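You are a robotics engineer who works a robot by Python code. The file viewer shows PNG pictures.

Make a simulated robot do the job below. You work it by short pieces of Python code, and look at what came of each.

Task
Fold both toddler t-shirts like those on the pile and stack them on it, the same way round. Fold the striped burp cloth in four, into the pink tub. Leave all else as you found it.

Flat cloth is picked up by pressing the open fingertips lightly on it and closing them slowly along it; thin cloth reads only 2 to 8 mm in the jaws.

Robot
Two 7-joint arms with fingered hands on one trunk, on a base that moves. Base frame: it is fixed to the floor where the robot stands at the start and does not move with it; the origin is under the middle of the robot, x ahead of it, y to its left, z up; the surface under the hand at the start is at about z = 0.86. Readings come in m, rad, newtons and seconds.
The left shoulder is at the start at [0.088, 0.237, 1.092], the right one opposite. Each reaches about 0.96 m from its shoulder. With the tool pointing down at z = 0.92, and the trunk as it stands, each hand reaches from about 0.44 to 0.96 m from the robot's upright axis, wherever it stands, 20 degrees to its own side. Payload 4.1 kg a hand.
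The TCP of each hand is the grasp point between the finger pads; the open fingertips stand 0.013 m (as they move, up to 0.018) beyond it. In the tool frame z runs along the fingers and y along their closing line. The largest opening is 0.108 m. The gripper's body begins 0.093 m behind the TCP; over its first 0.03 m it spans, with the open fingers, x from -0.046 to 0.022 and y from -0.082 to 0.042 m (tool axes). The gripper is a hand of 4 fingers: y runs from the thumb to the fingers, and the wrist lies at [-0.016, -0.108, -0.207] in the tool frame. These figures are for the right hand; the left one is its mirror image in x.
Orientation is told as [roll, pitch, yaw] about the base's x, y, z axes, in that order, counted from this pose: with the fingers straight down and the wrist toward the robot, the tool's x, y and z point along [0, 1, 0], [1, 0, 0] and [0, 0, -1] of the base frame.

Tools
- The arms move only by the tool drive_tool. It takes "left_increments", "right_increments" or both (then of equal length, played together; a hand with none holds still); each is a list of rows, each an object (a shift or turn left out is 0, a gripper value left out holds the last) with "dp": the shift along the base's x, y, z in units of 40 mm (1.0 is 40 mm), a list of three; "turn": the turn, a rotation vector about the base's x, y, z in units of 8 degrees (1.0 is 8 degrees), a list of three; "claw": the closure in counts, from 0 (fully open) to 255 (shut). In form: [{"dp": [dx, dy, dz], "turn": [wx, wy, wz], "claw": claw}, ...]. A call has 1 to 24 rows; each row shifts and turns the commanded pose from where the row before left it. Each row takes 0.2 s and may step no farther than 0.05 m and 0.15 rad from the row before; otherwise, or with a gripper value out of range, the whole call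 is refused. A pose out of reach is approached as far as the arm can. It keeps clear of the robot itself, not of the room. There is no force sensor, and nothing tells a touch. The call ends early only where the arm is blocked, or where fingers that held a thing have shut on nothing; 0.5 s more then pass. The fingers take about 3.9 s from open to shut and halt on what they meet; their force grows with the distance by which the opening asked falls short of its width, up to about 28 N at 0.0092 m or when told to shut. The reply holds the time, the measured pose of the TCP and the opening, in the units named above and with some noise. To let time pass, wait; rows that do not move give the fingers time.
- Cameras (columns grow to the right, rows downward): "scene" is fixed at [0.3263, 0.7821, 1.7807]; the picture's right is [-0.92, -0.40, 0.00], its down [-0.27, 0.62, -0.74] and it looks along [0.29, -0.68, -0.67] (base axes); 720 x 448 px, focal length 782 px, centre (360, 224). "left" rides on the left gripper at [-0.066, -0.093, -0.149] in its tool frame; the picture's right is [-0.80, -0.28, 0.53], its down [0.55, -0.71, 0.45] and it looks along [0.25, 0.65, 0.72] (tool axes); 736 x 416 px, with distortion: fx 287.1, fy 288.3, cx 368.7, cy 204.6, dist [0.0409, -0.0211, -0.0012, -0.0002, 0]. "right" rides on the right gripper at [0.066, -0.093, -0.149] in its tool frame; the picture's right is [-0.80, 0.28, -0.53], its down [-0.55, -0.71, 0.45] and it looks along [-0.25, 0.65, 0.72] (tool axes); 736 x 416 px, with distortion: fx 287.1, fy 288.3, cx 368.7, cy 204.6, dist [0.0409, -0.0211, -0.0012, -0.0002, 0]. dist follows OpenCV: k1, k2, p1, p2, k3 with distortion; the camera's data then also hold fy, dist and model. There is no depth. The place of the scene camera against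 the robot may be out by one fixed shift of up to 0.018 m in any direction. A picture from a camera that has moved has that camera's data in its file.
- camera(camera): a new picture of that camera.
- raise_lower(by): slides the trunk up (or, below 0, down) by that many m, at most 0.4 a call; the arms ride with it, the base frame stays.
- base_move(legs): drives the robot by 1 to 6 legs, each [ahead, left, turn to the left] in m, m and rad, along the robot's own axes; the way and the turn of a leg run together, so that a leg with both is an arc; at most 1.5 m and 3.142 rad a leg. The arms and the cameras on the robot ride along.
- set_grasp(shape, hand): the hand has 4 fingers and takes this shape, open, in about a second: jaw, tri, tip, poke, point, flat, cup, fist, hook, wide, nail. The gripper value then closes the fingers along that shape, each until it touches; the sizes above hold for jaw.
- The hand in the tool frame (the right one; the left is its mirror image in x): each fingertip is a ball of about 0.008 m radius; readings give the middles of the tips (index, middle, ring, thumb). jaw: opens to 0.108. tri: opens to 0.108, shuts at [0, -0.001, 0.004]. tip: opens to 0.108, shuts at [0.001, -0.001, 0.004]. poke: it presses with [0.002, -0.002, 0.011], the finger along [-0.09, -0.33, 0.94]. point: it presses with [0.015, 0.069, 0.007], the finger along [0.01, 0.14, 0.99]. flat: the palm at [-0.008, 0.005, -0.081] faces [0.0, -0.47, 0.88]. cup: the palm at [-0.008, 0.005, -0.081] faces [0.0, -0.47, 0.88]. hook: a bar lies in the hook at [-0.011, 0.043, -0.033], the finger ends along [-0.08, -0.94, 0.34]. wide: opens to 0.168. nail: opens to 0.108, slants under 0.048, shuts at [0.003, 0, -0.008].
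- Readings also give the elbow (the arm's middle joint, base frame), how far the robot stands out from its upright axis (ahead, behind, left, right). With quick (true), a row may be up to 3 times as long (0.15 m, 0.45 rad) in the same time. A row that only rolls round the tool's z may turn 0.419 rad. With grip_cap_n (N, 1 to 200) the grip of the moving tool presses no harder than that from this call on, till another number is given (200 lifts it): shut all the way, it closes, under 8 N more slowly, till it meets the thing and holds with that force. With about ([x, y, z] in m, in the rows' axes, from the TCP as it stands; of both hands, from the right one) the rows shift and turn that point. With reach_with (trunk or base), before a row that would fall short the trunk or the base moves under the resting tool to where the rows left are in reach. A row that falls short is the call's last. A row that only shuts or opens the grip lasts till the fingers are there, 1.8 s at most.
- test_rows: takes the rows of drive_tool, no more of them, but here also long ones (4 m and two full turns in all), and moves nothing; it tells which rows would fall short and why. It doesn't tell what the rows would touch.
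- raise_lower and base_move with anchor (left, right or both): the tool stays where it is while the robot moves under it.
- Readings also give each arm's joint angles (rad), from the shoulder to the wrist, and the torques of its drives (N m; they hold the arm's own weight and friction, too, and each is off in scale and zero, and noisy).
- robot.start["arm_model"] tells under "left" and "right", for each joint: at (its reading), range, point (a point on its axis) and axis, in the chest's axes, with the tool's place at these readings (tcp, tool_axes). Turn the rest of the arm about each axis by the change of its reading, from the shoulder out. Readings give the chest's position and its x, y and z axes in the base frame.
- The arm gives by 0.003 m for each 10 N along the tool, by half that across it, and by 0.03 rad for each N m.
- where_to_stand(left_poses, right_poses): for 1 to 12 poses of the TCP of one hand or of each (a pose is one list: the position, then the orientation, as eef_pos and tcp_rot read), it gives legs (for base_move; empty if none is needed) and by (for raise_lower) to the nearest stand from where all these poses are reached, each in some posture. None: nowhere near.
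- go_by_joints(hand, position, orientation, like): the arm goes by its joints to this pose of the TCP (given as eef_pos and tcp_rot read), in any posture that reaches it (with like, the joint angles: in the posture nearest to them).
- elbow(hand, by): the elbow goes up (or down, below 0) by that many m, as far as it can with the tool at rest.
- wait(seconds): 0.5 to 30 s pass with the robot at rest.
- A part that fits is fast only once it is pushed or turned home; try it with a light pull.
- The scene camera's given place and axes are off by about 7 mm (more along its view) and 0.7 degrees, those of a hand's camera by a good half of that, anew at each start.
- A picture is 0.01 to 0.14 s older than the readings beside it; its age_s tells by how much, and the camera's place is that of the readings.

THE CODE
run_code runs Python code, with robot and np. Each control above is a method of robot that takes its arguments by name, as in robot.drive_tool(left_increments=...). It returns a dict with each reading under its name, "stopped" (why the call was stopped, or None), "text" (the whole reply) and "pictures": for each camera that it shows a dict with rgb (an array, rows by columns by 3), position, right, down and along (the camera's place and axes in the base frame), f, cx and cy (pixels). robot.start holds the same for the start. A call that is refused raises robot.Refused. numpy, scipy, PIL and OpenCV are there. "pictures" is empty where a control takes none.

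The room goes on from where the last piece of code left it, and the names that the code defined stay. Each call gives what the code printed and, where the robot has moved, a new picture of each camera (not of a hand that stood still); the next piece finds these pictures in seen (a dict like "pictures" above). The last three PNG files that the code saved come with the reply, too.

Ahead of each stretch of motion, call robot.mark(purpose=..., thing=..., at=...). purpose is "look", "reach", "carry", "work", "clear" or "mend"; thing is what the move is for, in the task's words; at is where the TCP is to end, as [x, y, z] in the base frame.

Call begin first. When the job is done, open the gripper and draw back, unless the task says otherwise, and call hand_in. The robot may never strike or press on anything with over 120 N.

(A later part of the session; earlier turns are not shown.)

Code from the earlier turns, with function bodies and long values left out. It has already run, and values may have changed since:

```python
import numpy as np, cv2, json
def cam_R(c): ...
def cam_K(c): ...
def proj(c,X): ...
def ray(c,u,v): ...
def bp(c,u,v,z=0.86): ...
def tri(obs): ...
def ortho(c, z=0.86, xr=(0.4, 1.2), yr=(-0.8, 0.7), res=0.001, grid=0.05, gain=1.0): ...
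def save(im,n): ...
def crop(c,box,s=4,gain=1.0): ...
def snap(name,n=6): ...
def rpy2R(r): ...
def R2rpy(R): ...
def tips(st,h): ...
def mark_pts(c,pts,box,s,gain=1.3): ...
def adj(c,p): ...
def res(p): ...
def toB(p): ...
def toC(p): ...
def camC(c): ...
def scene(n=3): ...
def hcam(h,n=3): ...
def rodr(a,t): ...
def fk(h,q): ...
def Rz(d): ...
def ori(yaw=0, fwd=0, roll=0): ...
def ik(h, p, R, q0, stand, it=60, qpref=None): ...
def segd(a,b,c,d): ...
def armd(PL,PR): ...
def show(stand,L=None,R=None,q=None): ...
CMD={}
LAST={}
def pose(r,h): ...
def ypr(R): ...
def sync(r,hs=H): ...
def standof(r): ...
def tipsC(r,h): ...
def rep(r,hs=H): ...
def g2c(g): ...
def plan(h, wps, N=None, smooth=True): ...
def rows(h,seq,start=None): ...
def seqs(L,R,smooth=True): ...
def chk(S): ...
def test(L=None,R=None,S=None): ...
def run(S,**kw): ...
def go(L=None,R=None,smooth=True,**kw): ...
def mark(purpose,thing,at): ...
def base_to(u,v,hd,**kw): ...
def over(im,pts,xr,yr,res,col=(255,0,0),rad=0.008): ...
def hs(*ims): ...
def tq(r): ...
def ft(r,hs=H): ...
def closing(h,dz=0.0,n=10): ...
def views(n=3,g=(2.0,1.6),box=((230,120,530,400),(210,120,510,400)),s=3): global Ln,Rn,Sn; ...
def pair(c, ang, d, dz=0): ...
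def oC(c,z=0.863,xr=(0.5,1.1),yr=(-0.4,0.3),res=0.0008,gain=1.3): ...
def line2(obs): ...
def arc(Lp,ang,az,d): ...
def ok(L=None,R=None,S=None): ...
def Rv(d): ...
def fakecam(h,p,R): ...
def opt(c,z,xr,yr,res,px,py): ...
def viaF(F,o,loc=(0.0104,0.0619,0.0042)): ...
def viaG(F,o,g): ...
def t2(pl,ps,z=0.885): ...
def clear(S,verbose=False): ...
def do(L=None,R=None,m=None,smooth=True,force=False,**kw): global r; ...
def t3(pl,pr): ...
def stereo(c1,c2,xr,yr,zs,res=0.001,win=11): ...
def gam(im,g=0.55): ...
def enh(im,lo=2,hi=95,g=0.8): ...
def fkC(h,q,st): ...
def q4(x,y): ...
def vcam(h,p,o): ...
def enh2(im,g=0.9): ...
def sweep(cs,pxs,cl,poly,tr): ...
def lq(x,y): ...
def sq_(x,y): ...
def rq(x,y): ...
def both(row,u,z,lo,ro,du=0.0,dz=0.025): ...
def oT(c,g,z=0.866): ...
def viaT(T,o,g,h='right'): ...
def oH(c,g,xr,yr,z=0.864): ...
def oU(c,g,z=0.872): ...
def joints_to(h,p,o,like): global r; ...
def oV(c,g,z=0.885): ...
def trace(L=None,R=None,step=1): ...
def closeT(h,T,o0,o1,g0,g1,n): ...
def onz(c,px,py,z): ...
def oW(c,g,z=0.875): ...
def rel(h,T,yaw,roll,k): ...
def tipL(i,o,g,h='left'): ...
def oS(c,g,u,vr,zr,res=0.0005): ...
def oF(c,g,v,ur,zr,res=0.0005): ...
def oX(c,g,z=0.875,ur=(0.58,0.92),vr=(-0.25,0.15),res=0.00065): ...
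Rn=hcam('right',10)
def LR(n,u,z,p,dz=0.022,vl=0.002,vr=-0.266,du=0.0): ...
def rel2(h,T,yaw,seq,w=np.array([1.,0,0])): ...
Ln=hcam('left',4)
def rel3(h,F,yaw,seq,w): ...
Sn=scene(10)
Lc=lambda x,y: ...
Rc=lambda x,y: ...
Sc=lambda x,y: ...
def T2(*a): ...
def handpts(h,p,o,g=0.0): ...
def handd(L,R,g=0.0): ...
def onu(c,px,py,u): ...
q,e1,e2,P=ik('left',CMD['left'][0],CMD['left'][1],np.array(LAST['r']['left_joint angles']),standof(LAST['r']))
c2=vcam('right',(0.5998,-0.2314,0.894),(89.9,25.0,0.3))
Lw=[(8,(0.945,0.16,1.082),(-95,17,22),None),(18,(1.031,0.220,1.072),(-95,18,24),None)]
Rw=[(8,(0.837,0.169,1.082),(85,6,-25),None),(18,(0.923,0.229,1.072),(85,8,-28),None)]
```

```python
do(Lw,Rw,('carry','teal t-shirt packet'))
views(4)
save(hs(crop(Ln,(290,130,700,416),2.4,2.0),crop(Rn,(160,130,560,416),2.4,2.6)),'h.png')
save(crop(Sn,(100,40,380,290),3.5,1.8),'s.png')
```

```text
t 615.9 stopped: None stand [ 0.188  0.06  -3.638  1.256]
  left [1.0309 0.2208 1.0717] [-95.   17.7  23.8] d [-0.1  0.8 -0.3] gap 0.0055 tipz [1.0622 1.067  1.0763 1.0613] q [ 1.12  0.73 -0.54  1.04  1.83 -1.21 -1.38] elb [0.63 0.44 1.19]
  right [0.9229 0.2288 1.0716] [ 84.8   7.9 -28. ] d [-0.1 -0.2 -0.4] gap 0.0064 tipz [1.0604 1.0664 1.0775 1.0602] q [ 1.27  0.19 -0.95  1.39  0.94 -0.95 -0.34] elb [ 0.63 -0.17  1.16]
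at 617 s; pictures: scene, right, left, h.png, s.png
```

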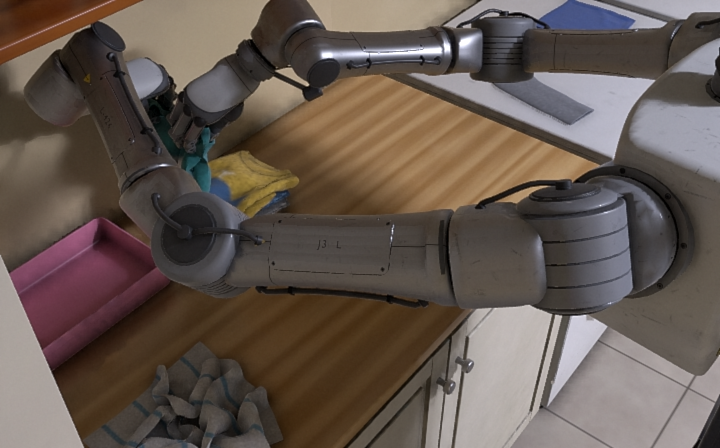

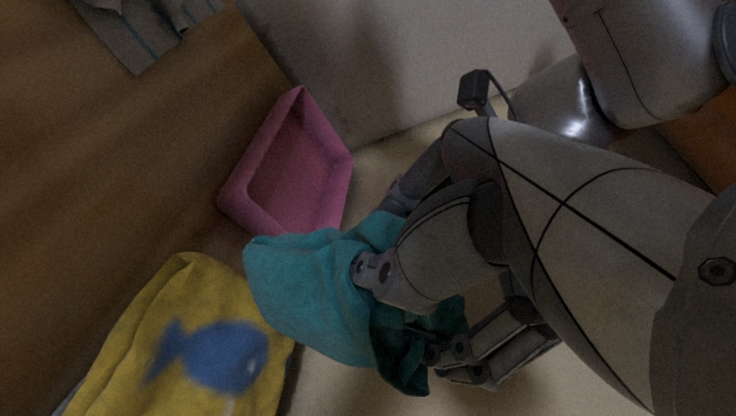

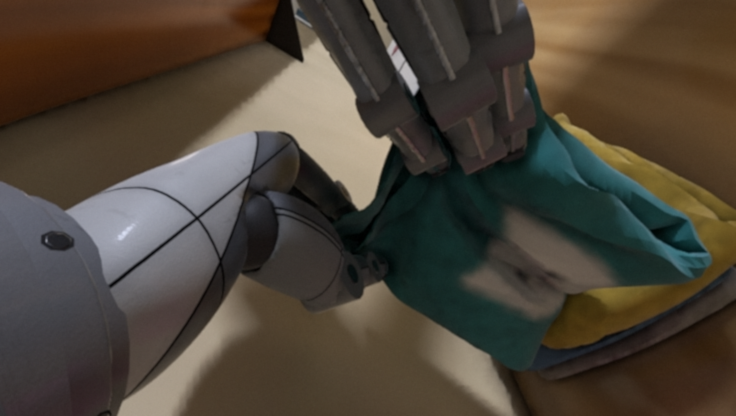

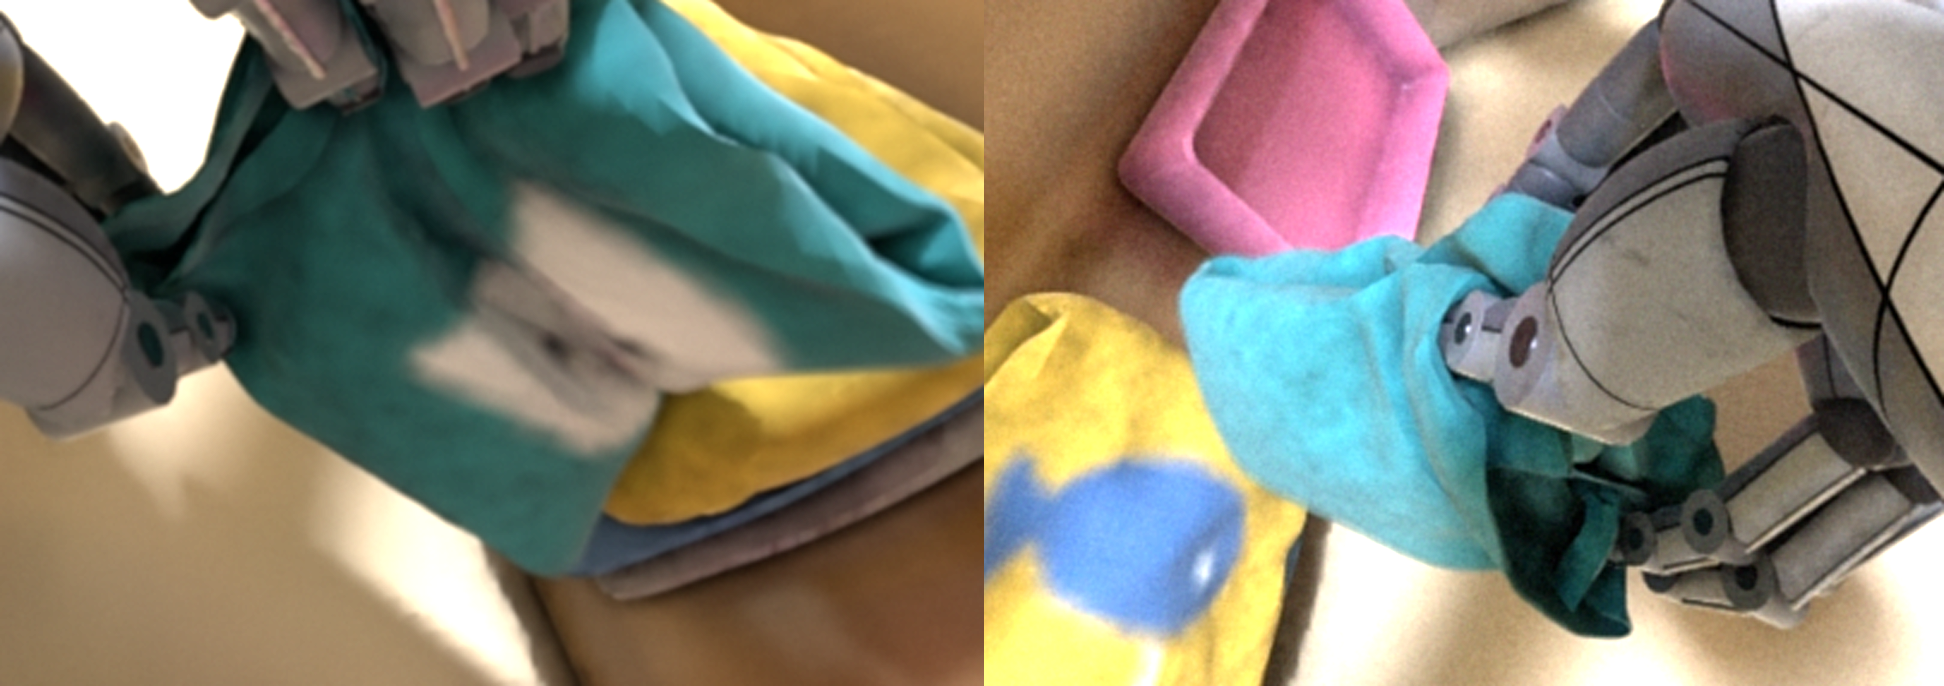

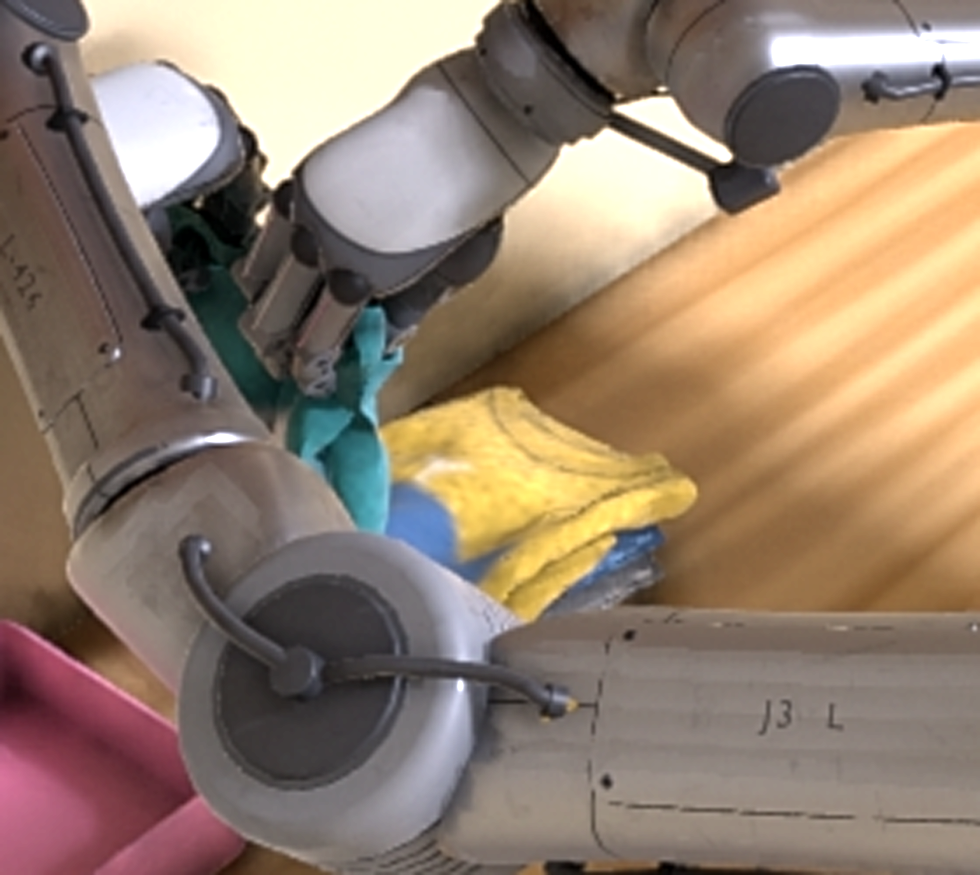

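```python
def pp(v,z,fl,rl,fr,rr,sep=0.110,uc0=0.974):
    uc=uc0+0.087*(v-0.15); d=np.array([np.cos(np.radians(-5)),np.sin(np.radians(-5)),0])*sep/2; c=np.array([uc,v,z])
    return (c+d,(-95,fl,rl)),(c-d,(85,fr,-rr))
A=[(4,pp(0.218,1.052,16,23,8,25,0.109,0.971)),(9,pp(0.180,1.030,10,21,7,21,0.110,0.972)),(14,pp(0.142,0.995,4,18,6,17,0.111,0.973)),(19,pp(0.120,0.957,0,16,5,14,0.111,0.974))]
Lw=[(n,x[0][0],x[0][1],None) for n,x in A]; Rw=[(n,x[1][0],x[1][1],None) for n,x in A]
for n,x in A: print(np.round(x[0][0],3),np.round(x[1][0],3),handd(*x,0.008))
trace(Lw,Rw,6)
do(Lw,Rw,('carry','teal t-shirt packet'))
views(4)
save(hs(crop(Ln,(290,130,736,416),2.3,2.0),crop(Rn,(160,100,560,416),2.3*286/316+0.001,2.6)[:657]),'h.png') if False else save(hs(crop(Ln,(290,116,736,416),2.3,2.0),crop(Rn,(180,116,560,416),2.3,2.6)),'h.png')
save(crop(Sn,(100,40,380,290),3.5,1.8),'s.png')
```

```text
[1.031 0.213 1.052] [0.923 0.223 1.052] (np.float64(0.026), (19, 13), [np.float64(0.029), np.float64(0.062), np.float64(0.136), np.float64(0.065)])
[1.029 0.175 1.03 ] [0.92  0.185 1.03 ] (np.float64(0.026), (19, 13), [np.float64(0.031), np.float64(0.066), np.float64(0.138), np.float64(0.072)])
[1.028 0.137 0.995] [0.917 0.147 0.995] (np.float64(0.029), (20, 14), [np.float64(0.032), np.float64(0.084), np.float64(0.141), np.float64(0.095)])
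[1.027 0.115 0.957] [0.916 0.125 0.957] (np.float64(0.025), (20, 14), [np.float64(0.033), np.float64(0.113), np.float64(0.141), np.float64(0.125)])
0  l [ 1.14  0.69 -0.53  0.94  1.83 -1.23 -1.43] el [0.64 0.43 1.19] e 0.000 r [ 1.28  0.18 -0.96  1.33  0.98 -0.92 -0.37] el [ 0.63 -0.16  1.16] e 0.000 0.1
6  l [ 1.15  0.63 -0.58  0.94  1.72 -1.22 -1.39] el [0.64 0.41 1.18] e 0.000 r [ 1.26  0.23 -0.98  1.33  1.1  -0.92 -0.42] el [ 0.63 -0.18  1.16] e 0.000 0.11
12  l [ 1.2   0.52 -0.67  0.88  1.61 -1.21 -1.31] el [0.66 0.36 1.18] e 0.000 r [ 1.21  0.31 -0.99  1.35  1.23 -0.93 -0.5 ] el [ 0.62 -0.22  1.15] e 0.000 0.11
18  l [ 1.24  0.39 -0.73  0.71  1.54 -1.2  -1.34] el [0.66 0.31 1.18] e 0.000 r [ 1.17  0.33 -1.01  1.3   1.32 -0.93 -0.59] el [ 0.62 -0.23  1.14] e 0.000 0.11
every row is in reach
t 622.1 stopped: None stand [ 0.188  0.06  -3.638  1.256]
  left [1.0267 0.115  0.9569] [-95.    0.3  16.1] d [ 0.  -0.2 -0.1] gap 0.0052 tipz [0.9433 0.9473 0.957  0.9472] q [ 1.22  0.46 -0.8   0.85  1.58 -1.16 -1.26] elb [0.66 0.34 1.18]
  right [0.9161 0.1246 0.957 ] [ 84.9   5.  -14.3] d [ 0.  -0.2  0. ] gap 0.0064 tipz [0.9454 0.9486 0.9568 0.9462] q [ 1.12  0.31 -0.92  1.35  1.23 -0.99 -0.58] elb [ 0.61 -0.23  1.12]
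at 622 s; pictures: scene, right, left, h.png, s.png
```

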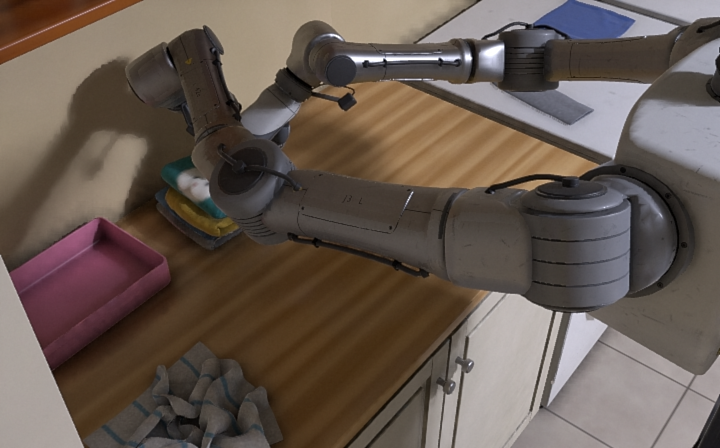

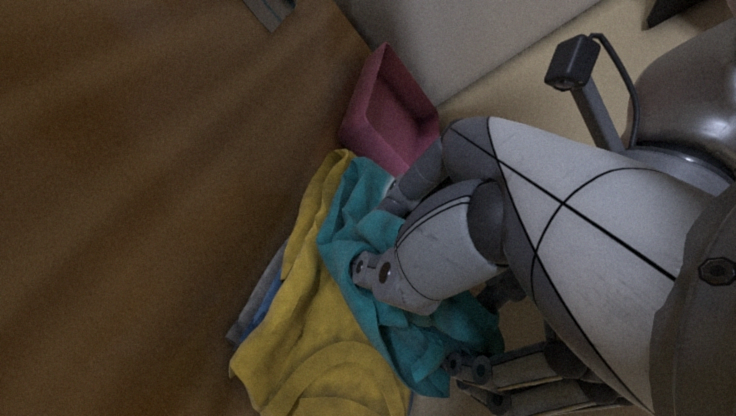

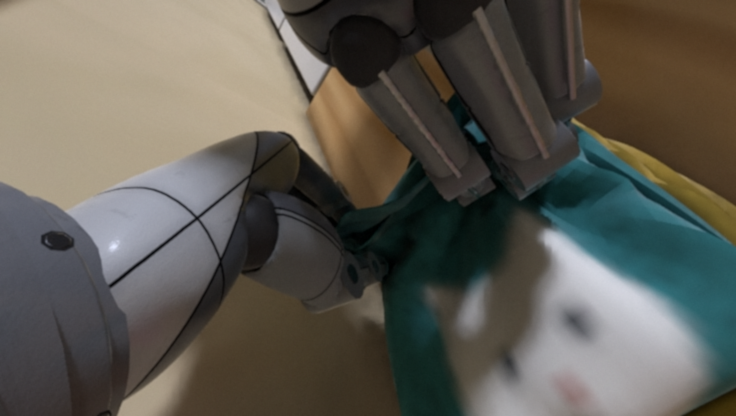

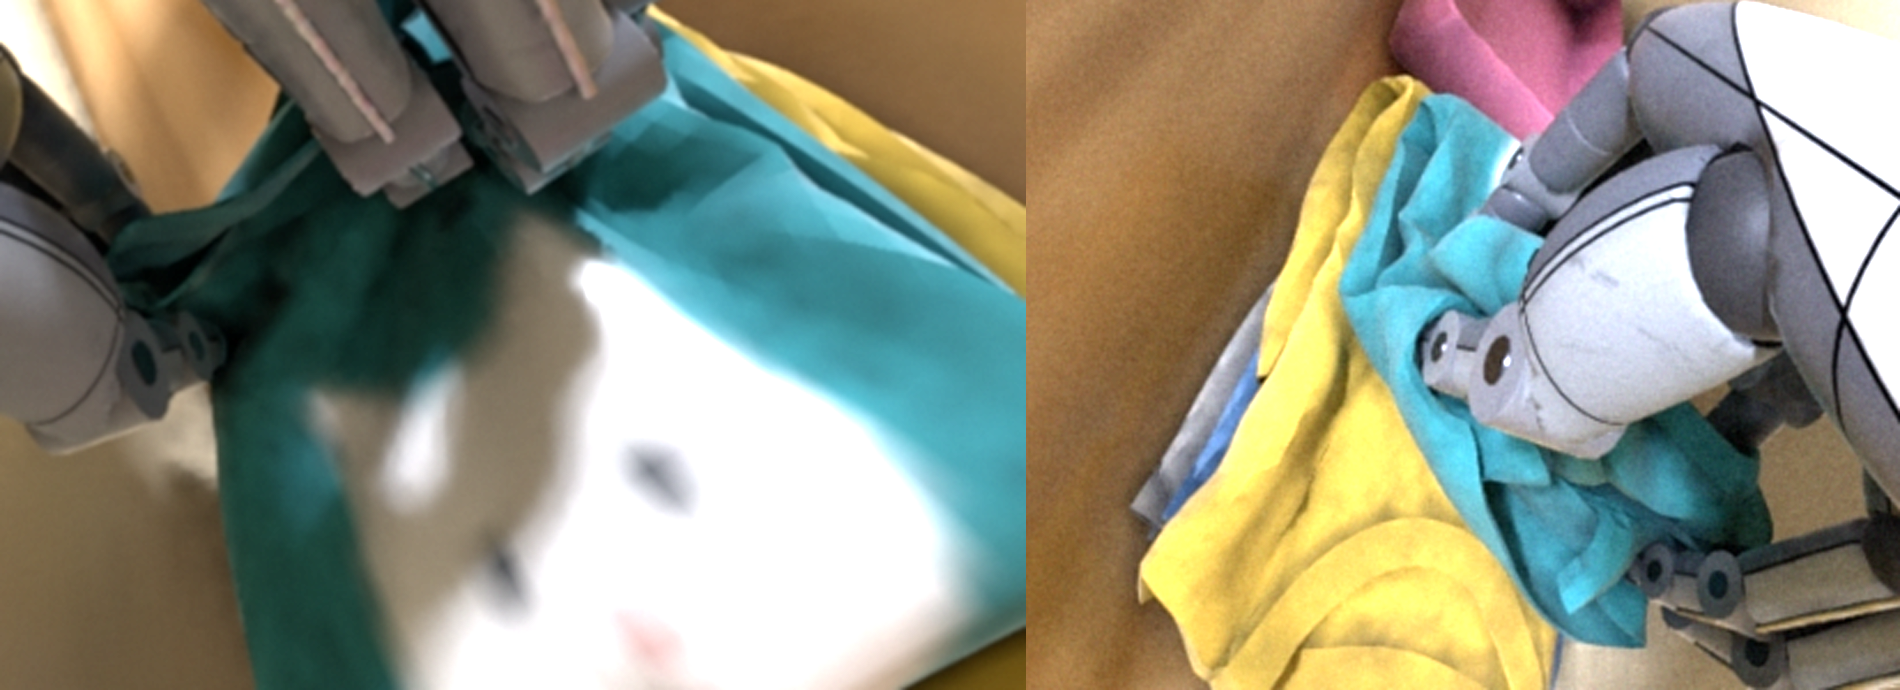

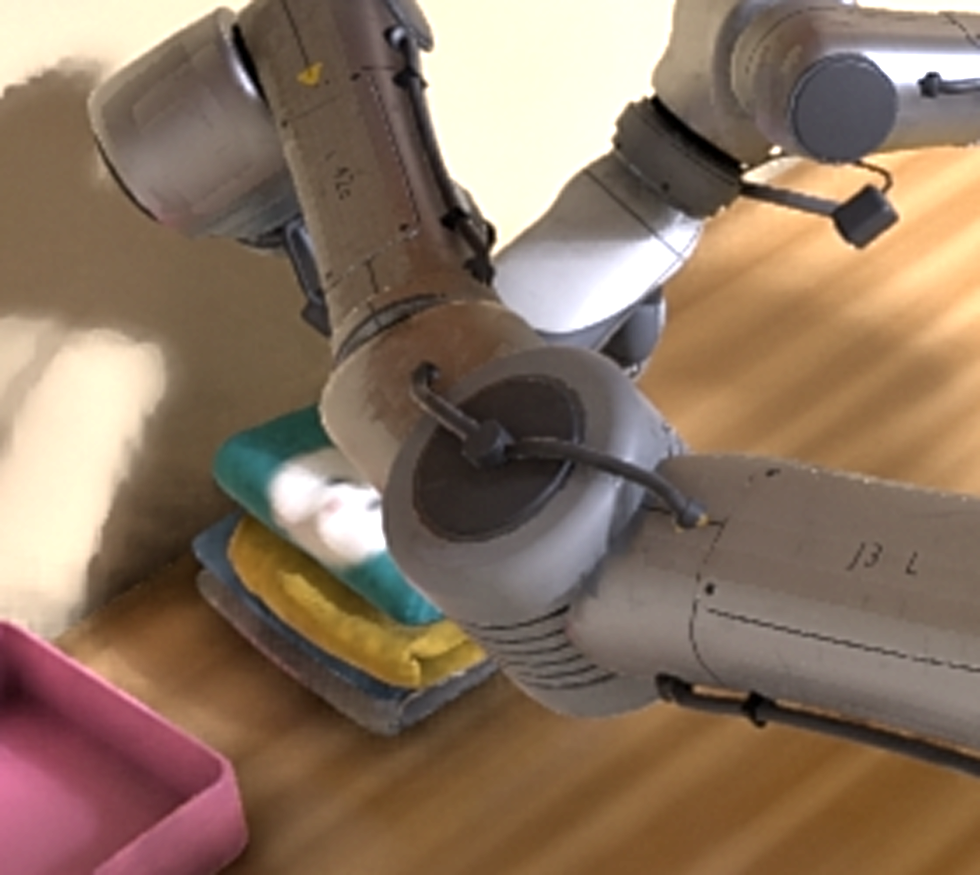

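```python
for n,o in dict(tealnear=[(Sn,218.6,216.5),(Rn,358,157)],yelnear=[(Sn,218.6,235),(Rn,340,150)]).items():
    X,e=tri(o); print(n,np.round(X,3),e)
for z in (0.935,0.945,0.955): print(z,np.round(onz(Sn,100+215/3.5,40+462/3.5,z),3),np.round(onz(Sn,100+310/3.5,40+410/3.5,z+0.01),3))
save(hs(oX(Sn,1.6,0.94,(0.82,1.12),(-0.02,0.32),0.00055),oX(Ln,1.4,0.95,(0.82,1.12),(-0.02,0.32),0.00055),oX(Rn,2.0,0.92,(0.82,1.12),(-0.02,0.32),0.00055)),'o.png')
```

```text
tealnear [0.902 0.233 0.935] [array([-0.4, -0.4]), array([-1.2, -0.2])]
yelnear [0.891 0.249 0.914] [array([-1.4, -1.3]), array([-3.4, -0.6])]
0.935 [1.064 0.215 0.935] [1.048 0.165 0.945]
0.945 [1.053 0.223 0.945] [1.037 0.173 0.955]
0.955 [1.042 0.23  0.955] [1.026 0.181 0.965]
at 622 s; pictures: o.png
```

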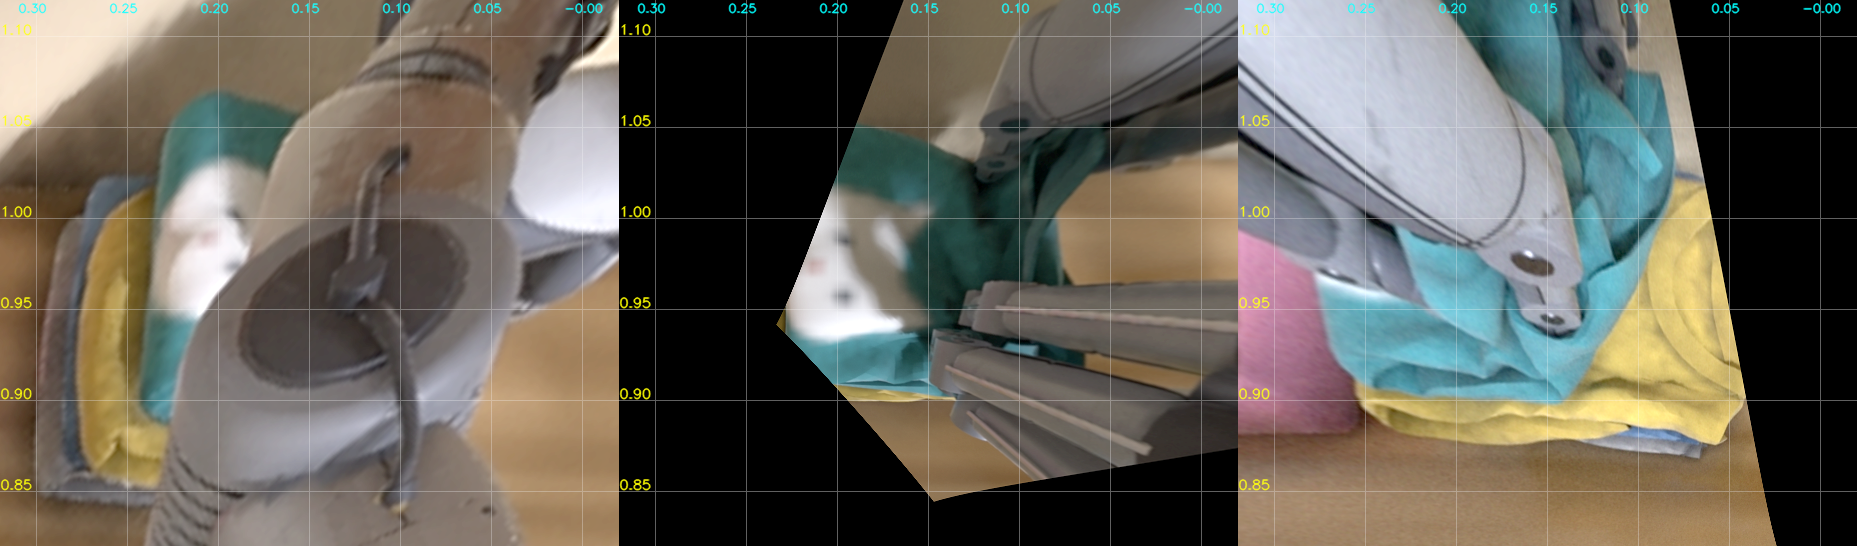

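```python
TLp=np.array([1.029,0.123,0.926]); FRp=np.array([0.909,0.135,0.926])
oL0=(-95,-3,15); oR0=(85,12,-13)
Lw=[(5,viaT(TLp,oL0,0.006,'left'),oL0,None)]; Rw=[(5,FRp-tipL(0,oR0,0.006,'right'),oR0,None)]
N=11
for i in range(1,N+1):
    f=i/N; gg=0.008+(0.054-0.008)*f
    o=(-95,-3-7*f,15+3*f); Lw.append((5+i,viaT(TLp,o,gg,'left'),o,gg))
    o=(85,12+3*f,-13-3*f); Rw.append((5+i,FRp-tipL(0,o,gg,'right'),o,gg))
for k in (0,5,11):
    print(np.round(Lw[k][1]+tipL(0,Lw[k][2],Lw[k][3] or .006,'left'),3),np.round(Rw[k][1]+tipL(3,Rw[k][2],Rw[k][3] or .006,'right'),3),handd(Lw[k][1:3],Rw[k][1:3],Lw[k][3] or .006))
trace(Lw,Rw,5)
do(Lw,Rw,('carry','teal t-shirt packet'),smooth=False)
views(4)
save(hs(crop(Ln,(290,116,736,416),2.3,1.6),crop(Rn,(180,116,560,416),2.3,2.6)),'h.png')
```

```text
[1.019 0.102 0.922] [0.915 0.112 0.924] (np.float64(0.028), (20, 14), [np.float64(0.032), np.float64(0.135), np.float64(0.142), np.float64(0.168)])
[1.016 0.08  0.917] [0.915 0.09  0.919] (np.float64(0.026), (20, 14), [np.float64(0.036), np.float64(0.133), np.float64(0.142), np.float64(0.176)])
[1.012 0.056 0.909] [0.914 0.066 0.912] (np.float64(0.023), (20, 14), [np.float64(0.04), np.float64(0.134), np.float64(0.142), np.float64(0.187)])
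0  l [ 1.26  0.39 -0.8   0.67  1.6  -1.17 -1.37] el [0.66 0.3  1.18] e 0.000 r [ 1.11  0.3  -0.92  1.28  1.27 -0.96 -0.64] el [ 0.61 -0.22  1.12] e 0.000 0.11
5  l [ 1.28  0.32 -0.79  0.57  1.54 -1.17 -1.4 ] el [0.66 0.28 1.18] e 0.000 r [ 1.05  0.31 -0.89  1.28  1.34 -0.88 -0.73] el [ 0.6  -0.24  1.1 ] e 0.000 0.11
10  l [ 1.25  0.33 -0.82  0.68  1.46 -1.15 -1.3 ] el [0.66 0.28 1.17] e 0.000 r [ 1.03  0.35 -0.9   1.32  1.34 -0.84 -0.73] el [ 0.59 -0.25  1.09] e 0.000 0.11
15  l [ 1.24  0.32 -0.86  0.75  1.39 -1.13 -1.23] el [0.66 0.28 1.17] e 0.000 r [ 1.    0.38 -0.9   1.36  1.34 -0.81 -0.74] el [ 0.59 -0.26  1.09] e 0.000 0.11
every row is in reach
t 625.9 stopped: None stand [ 0.188  0.06  -3.638  1.257]
  left [1.0217 0.0883 0.9233] [-94.8  -9.8  18.2] d [-0.5 -0.4  1.5] gap 0.056 tipz [0.903  0.9086 0.918  0.9195] q [ 1.23  0.4  -0.96  0.88  1.44 -1.09 -1.14] elb [0.66 0.31 1.17]
  right [0.9125 0.0986 0.9244] [ 85.   15.1 -15.8] d [-0.9 -0.5  1.3] gap 0.0574 tipz [0.9194 0.9255 0.933  0.906 ] q [ 0.97  0.37 -0.85  1.4   1.29 -0.85 -0.73] elb [ 0.58 -0.26  1.08]
at 627 s; pictures: scene, right, left, h.png
```

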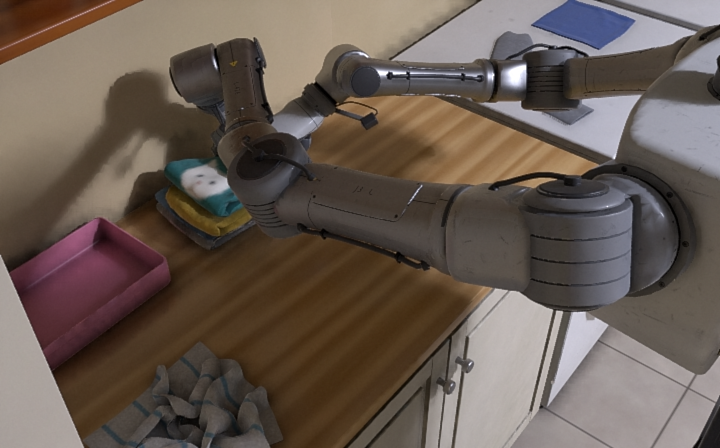

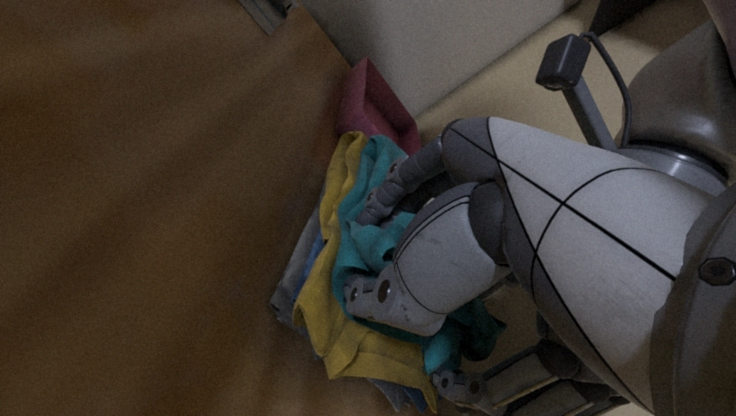

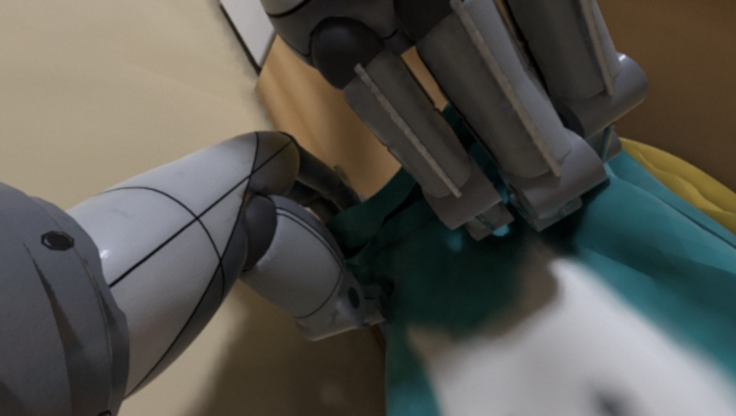

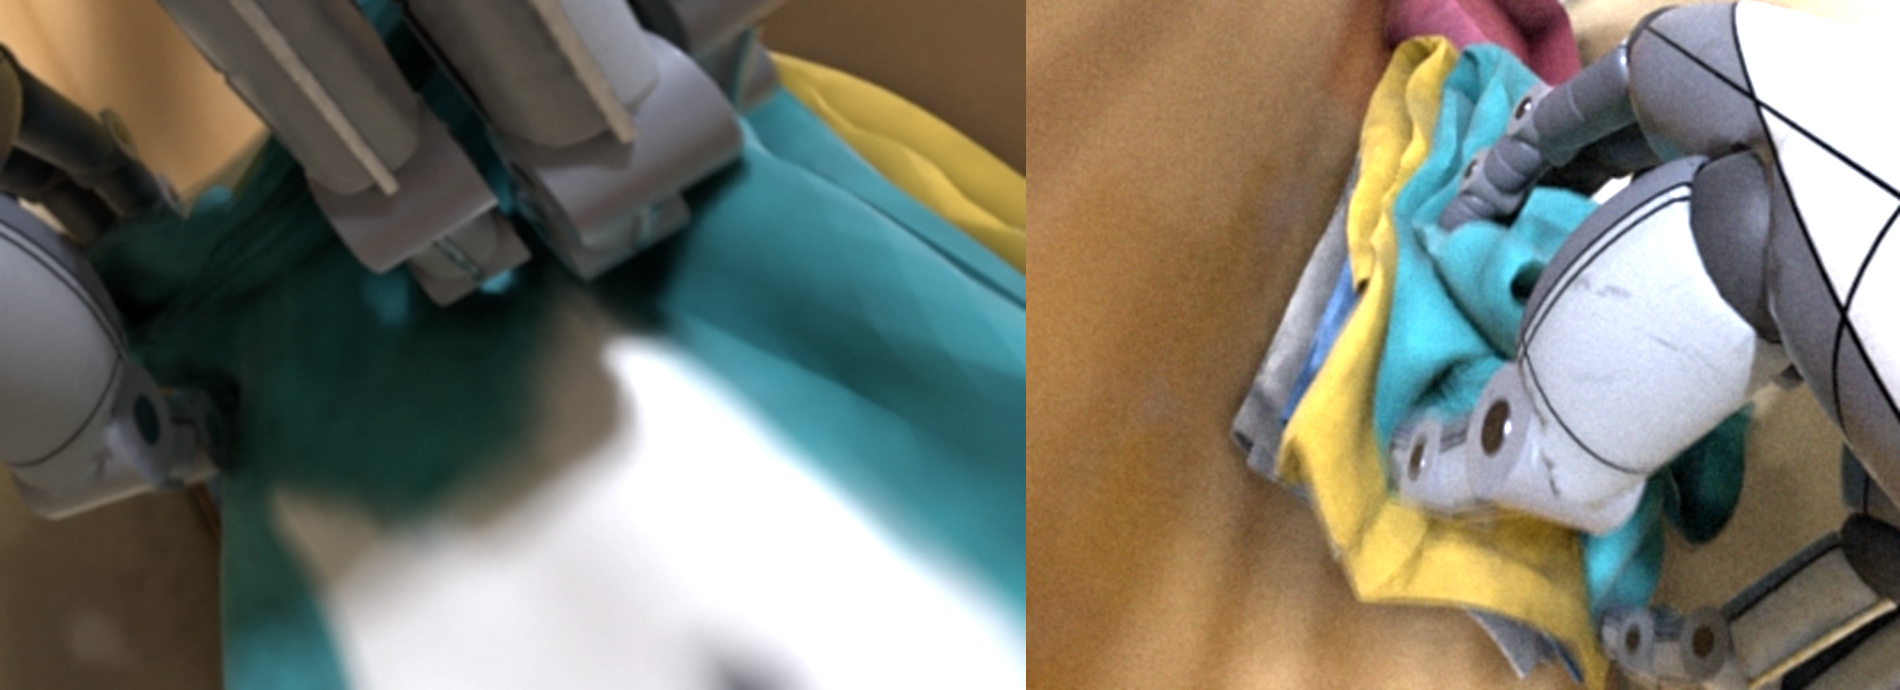

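```python
wv=np.array([np.cos(np.radians(-95)),np.sin(np.radians(-95)),0])
Lw=rel2('left',TLp,-95,[(4,0.002,0.928,6,14,0.054),(8,0.028,0.935,16,12,0.054),(12,0.058,0.929,20,12,0.054)],wv)
Rw=rel3('right',FRp+[0.009,0,0],85,[(4,0.002,0.931,-4,-12,0.054),(8,0.028,0.937,-14,-10,0.054),(12,0.058,0.930,-18,-10,0.054)],wv)
Lw+=[(18,Lw[-1][1]+[-0.012,-0.012,0.055],(-95,20,16),0.054)]; Rw+=[(18,Rw[-1][1]+[-0.03,-0.018,0.055],(82,-12,-16),0.054)]
for a,b in zip(Lw,Rw): print(np.round(a[1],3),np.round(b[1],3),handd(a[1:3],b[1:3],0.054))
trace(Lw,Rw,4)
```

```text
right 4 [0.927 0.931 0.939 0.936]
right 8 [0.934 0.937 0.944 0.954]
right 12 [0.927 0.93  0.937 0.952]
[1.022 0.087 0.942] [0.905 0.099 0.944] (np.float64(0.032), (20, 14), [np.float64(0.039), np.float64(0.139), np.float64(0.15), np.float64(0.121)])
[1.02  0.063 0.955] [0.903 0.075 0.956] (np.float64(0.033), (20, 14), [np.float64(0.033), np.float64(0.15), np.float64(0.152), np.float64(0.093)])
[1.018 0.034 0.951] [0.901 0.046 0.951] (np.float64(0.033), (20, 14), [np.float64(0.035), np.float64(0.165), np.float64(0.155), np.float64(0.095)])
[1.006 0.022 1.006] [0.871 0.028 1.006] (np.float64(0.052), (20, 13), [np.float64(0.056), np.float64(0.113), np.float64(0.183), np.float64(0.077)])
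0  l [ 1.26  0.35 -0.9   0.72  1.53 -1.11 -1.28] el [0.66 0.29 1.18] e 0.000 r [ 1.02  0.35 -0.89  1.36  1.27 -0.9  -0.69] el [ 0.59 -0.25  1.09] e 0.000 0.11
4  l [ 1.33  0.27 -0.65  0.36  1.68 -1.21 -1.56] el [0.67 0.26 1.2 ] e 0.000 r [ 1.19  0.31 -1.01  1.28  1.25 -1.13 -0.55] el [ 0.62 -0.22  1.15] e 0.000 0.12
8  l [ 1.35  0.22 -0.39  0.26  1.6  -1.26 -1.64] el [0.66 0.24 1.21] e 0.010 r [ 1.26  0.32 -1.06  1.26  1.28 -1.24 -0.53] el [ 0.63 -0.22  1.17] e 0.000 0.11
12  l [ 1.33  0.19 -0.34  0.26  1.6  -1.23 -1.65] el [0.66 0.23 1.2 ] e 0.008 r [ 1.25  0.38 -1.09  1.33  1.27 -1.25 -0.51] el [ 0.62 -0.24  1.17] e 0.000 0.11
16  l [ 1.16  0.28 -0.38  0.77  1.51 -1.2  -1.33] el [0.65 0.28 1.15] e 0.000 r [ 1.22  0.51 -1.07  1.58  1.22 -1.22 -0.38] el [ 0.62 -0.29  1.18] e 0.000 0.13
17  l [ 1.14  0.3  -0.39  0.86  1.5  -1.2  -1.27] el [0.65 0.29 1.14] e 0.000 r [ 1.22  0.54 -1.06  1.64  1.21 -1.22 -0.34] el [ 0.61 -0.3   1.18] e 0.000 0.13
left hand would fall short: row 9 (row 9: the arm is stretched; short by 0.008 m and 0.017 rad; another posture of the arm reaches the last pose; with
at 628 s; pictures: scene, left
```

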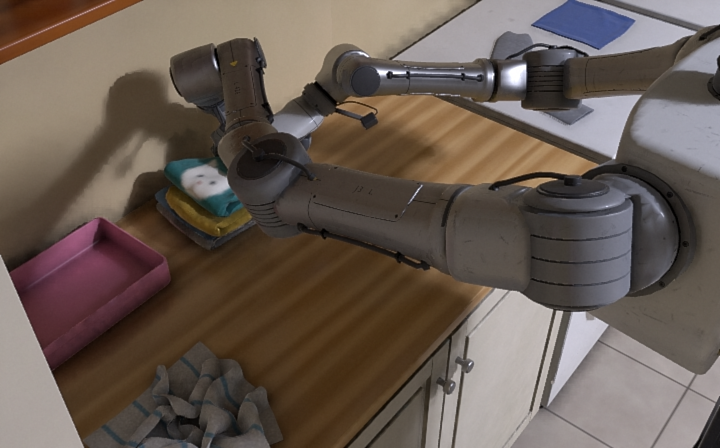

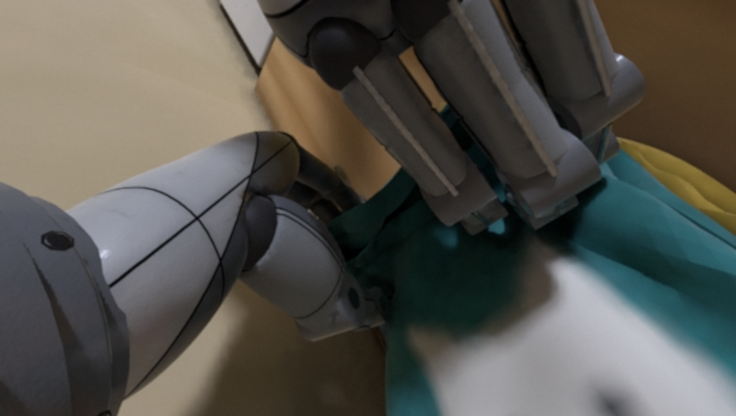

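```python
Lw=rel2('left',TLp+[-0.002,0,0],-95,[(4,0.002,0.928,8,21,0.054),(8,0.028,0.935,18,23,0.054),(12,0.058,0.929,22,23,0.054)],wv)
Rw=rel3('right',FRp+[0.010,0,0],85,[(4,0.002,0.933,-3,-18,0.054),(8,0.028,0.939,-12,-19,0.054),(12,0.058,0.932,-16,-19,0.054)],wv)
Lw+=[(18,Lw[-1][1]+[-0.015,-0.012,0.055],(-95,20,22),0.054)]; Rw+=[(18,Rw[-1][1]+[-0.04,-0.018,0.055],(80,-10,-19),0.054)]
for a,b in zip(Lw,Rw): print(np.round(a[1],3),np.round(b[1],3),handd(a[1:3],b[1:3],0.054))
trace(Lw,Rw,4)
if do(Lw,Rw,('clear','teal t-shirt packet')):
    views(4)
    save(hs(crop(Ln,(290,116,736,416),2.3,1.6),crop(Rn,(180,116,560,416),2.3,2.6)),'h.png')
```

```text
right 4 [0.928 0.933 0.942 0.936]
right 8 [0.933 0.939 0.948 0.953]
right 12 [0.927 0.932 0.941 0.951]
[1.02  0.087 0.943] [0.906 0.099 0.944] (np.float64(0.025), (20, 14), [np.float64(0.042), np.float64(0.148), np.float64(0.15), np.float64(0.131)])
[1.018 0.063 0.955] [0.904 0.074 0.955] (np.float64(0.023), (20, 14), [np.float64(0.044), np.float64(0.164), np.float64(0.152), np.float64(0.11)])
[1.015 0.034 0.952] [0.901 0.045 0.951] (np.float64(0.023), (20, 14), [np.float64(0.047), np.float64(0.179), np.float64(0.155), np.float64(0.111)])
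[1.    0.022 1.007] [0.861 0.027 1.006] (np.float64(0.046), (20, 13), [np.float64(0.062), np.float64(0.117), np.float64(0.192), np.float64(0.097)])
0  l [ 1.23  0.38 -0.9   0.81  1.5  -1.07 -1.24] el [0.66 0.3  1.17] e 0.000 r [ 1.01  0.36 -0.89  1.38  1.24 -0.89 -0.68] el [ 0.59 -0.26  1.09] e 0.000 0.11
4  l [ 1.12  0.45 -0.72  0.91  1.64 -1.02 -1.35] el [0.65 0.34 1.14] e 0.000 r [ 1.14  0.34 -1.02  1.39  1.12 -1.06 -0.51] el [ 0.61 -0.24  1.13] e 0.000 0.11
8  l [ 1.08  0.41 -0.62  0.92  1.69 -0.98 -1.4 ] el [0.64 0.34 1.13] e 0.000 r [ 1.19  0.38 -1.08  1.42  1.12 -1.15 -0.49] el [ 0.62 -0.24  1.15] e 0.000 0.11
12  l [ 1.07  0.37 -0.59  0.9   1.69 -0.96 -1.41] el [0.64 0.32 1.12] e 0.000 r [ 1.19  0.43 -1.1   1.47  1.12 -1.17 -0.47] el [ 0.62 -0.26  1.15] e 0.000 0.11
16  l [ 1.08  0.41 -0.62  1.05  1.63 -0.97 -1.24] el [0.64 0.34 1.13] e 0.000 r [ 1.17  0.54 -1.06  1.67  1.1  -1.19 -0.31] el [ 0.61 -0.3   1.16] e 0.000 0.13
17  l [ 1.09  0.43 -0.63  1.09  1.62 -0.98 -1.19] el [0.64 0.34 1.13] e 0.000 r [ 1.17  0.57 -1.05  1.73  1.1  -1.2  -0.27] el [ 0.6  -0.31  1.17] e 0.000 0.14
every row is in reach
t 632.5 stopped: None stand [ 0.188  0.06  -3.638  1.256]
  left [0.9999 0.0214 1.0065] [-94.8  20.   22.1] d [-0.3 -0.5 -0.1] gap 0.053 tipz [1.0038 1.0103 1.0193 0.9854] q [ 1.09  0.49 -0.7   1.18  1.65 -0.92 -1.13] elb [0.65 0.36 1.14]
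  right [0.8604 0.0261 1.006 ] [ 80.1 -10.1 -18.8] d [-0.8 -0.7  0.4] gap 0.0518 tipz [0.9857 0.9913 1.     1.0028] q [ 1.13  0.54 -0.97  1.76  1.07 -1.28 -0.28] elb [ 0.6  -0.31  1.15]
at 633 s; pictures: scene, right, left, h.png
```

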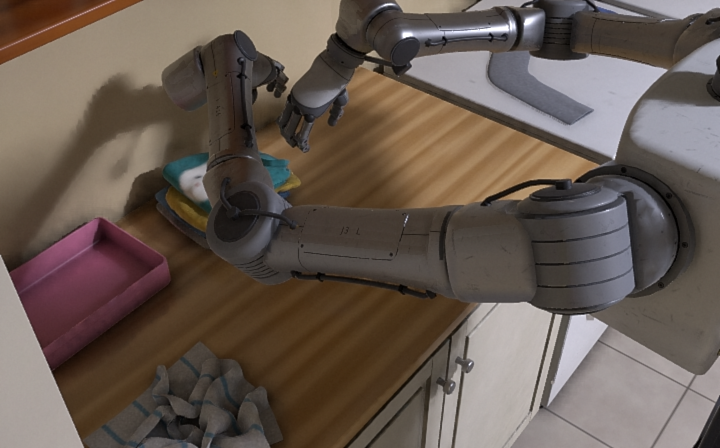

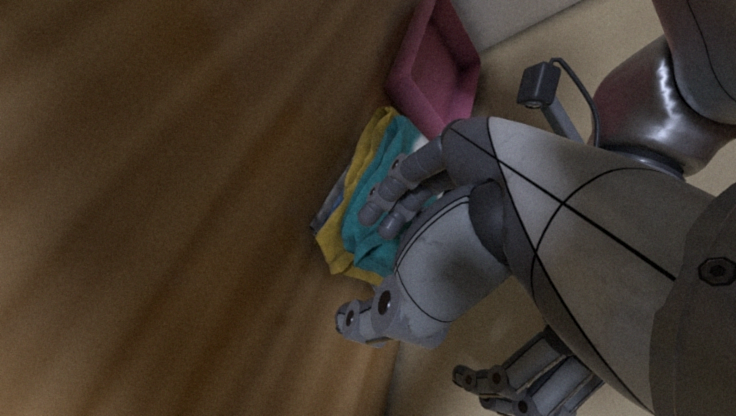

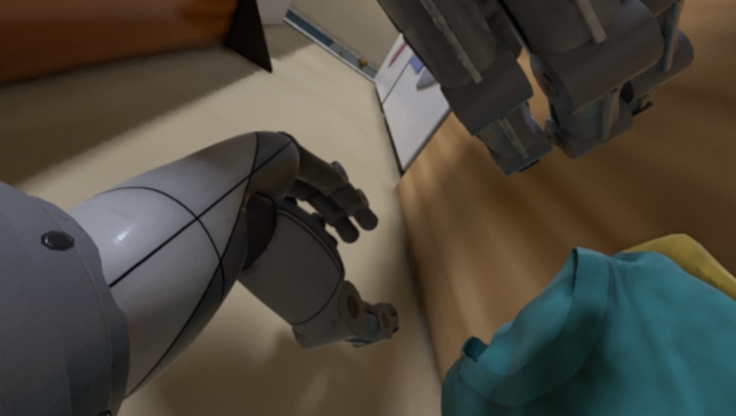

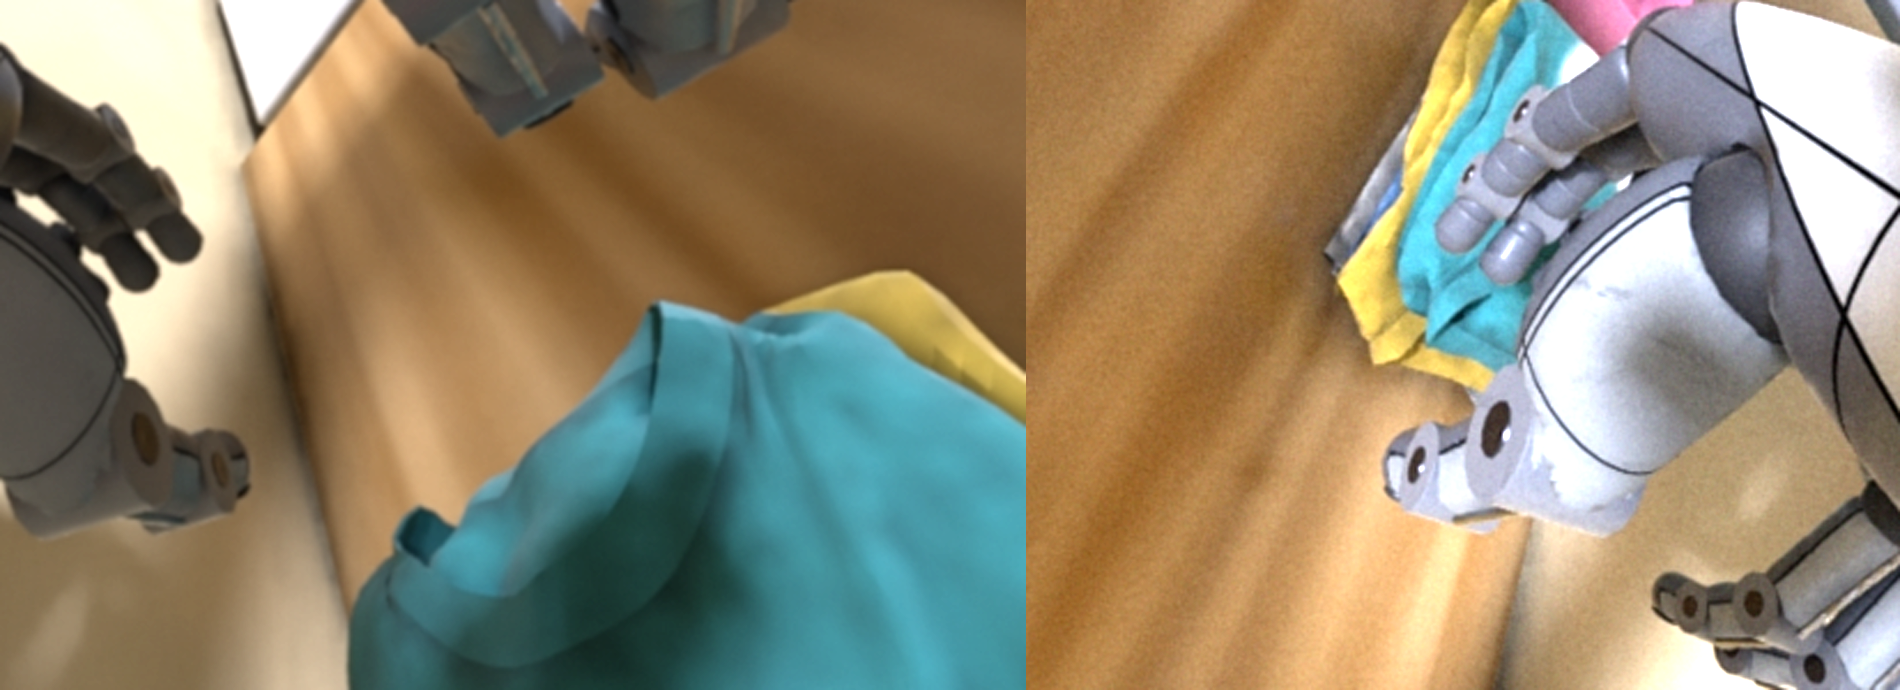

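```python
save(crop(Sn,(140,120,320,260),5,1.6),'s.png')
for n,o in dict(tip=[(Ln,575.6,247.3),(Rn,354.8,266)],sh=[(Ln,652,252),(Rn,344,245)]).items():
    X,e=tri(o); print(n,np.round(X,3),e)
save(crop(Rn,(290,90,450,300),4.5,2.4),'h.png')
```

```text
tip [0.917 0.044 0.933] [array([ 3.4, -0. ]), array([1. , 1.2])]
sh [0.899 0.061 0.924] [array([-4.7,  0. ]), array([-0.9, -1.3])]
at 633 s; pictures: s.png, h.png
```

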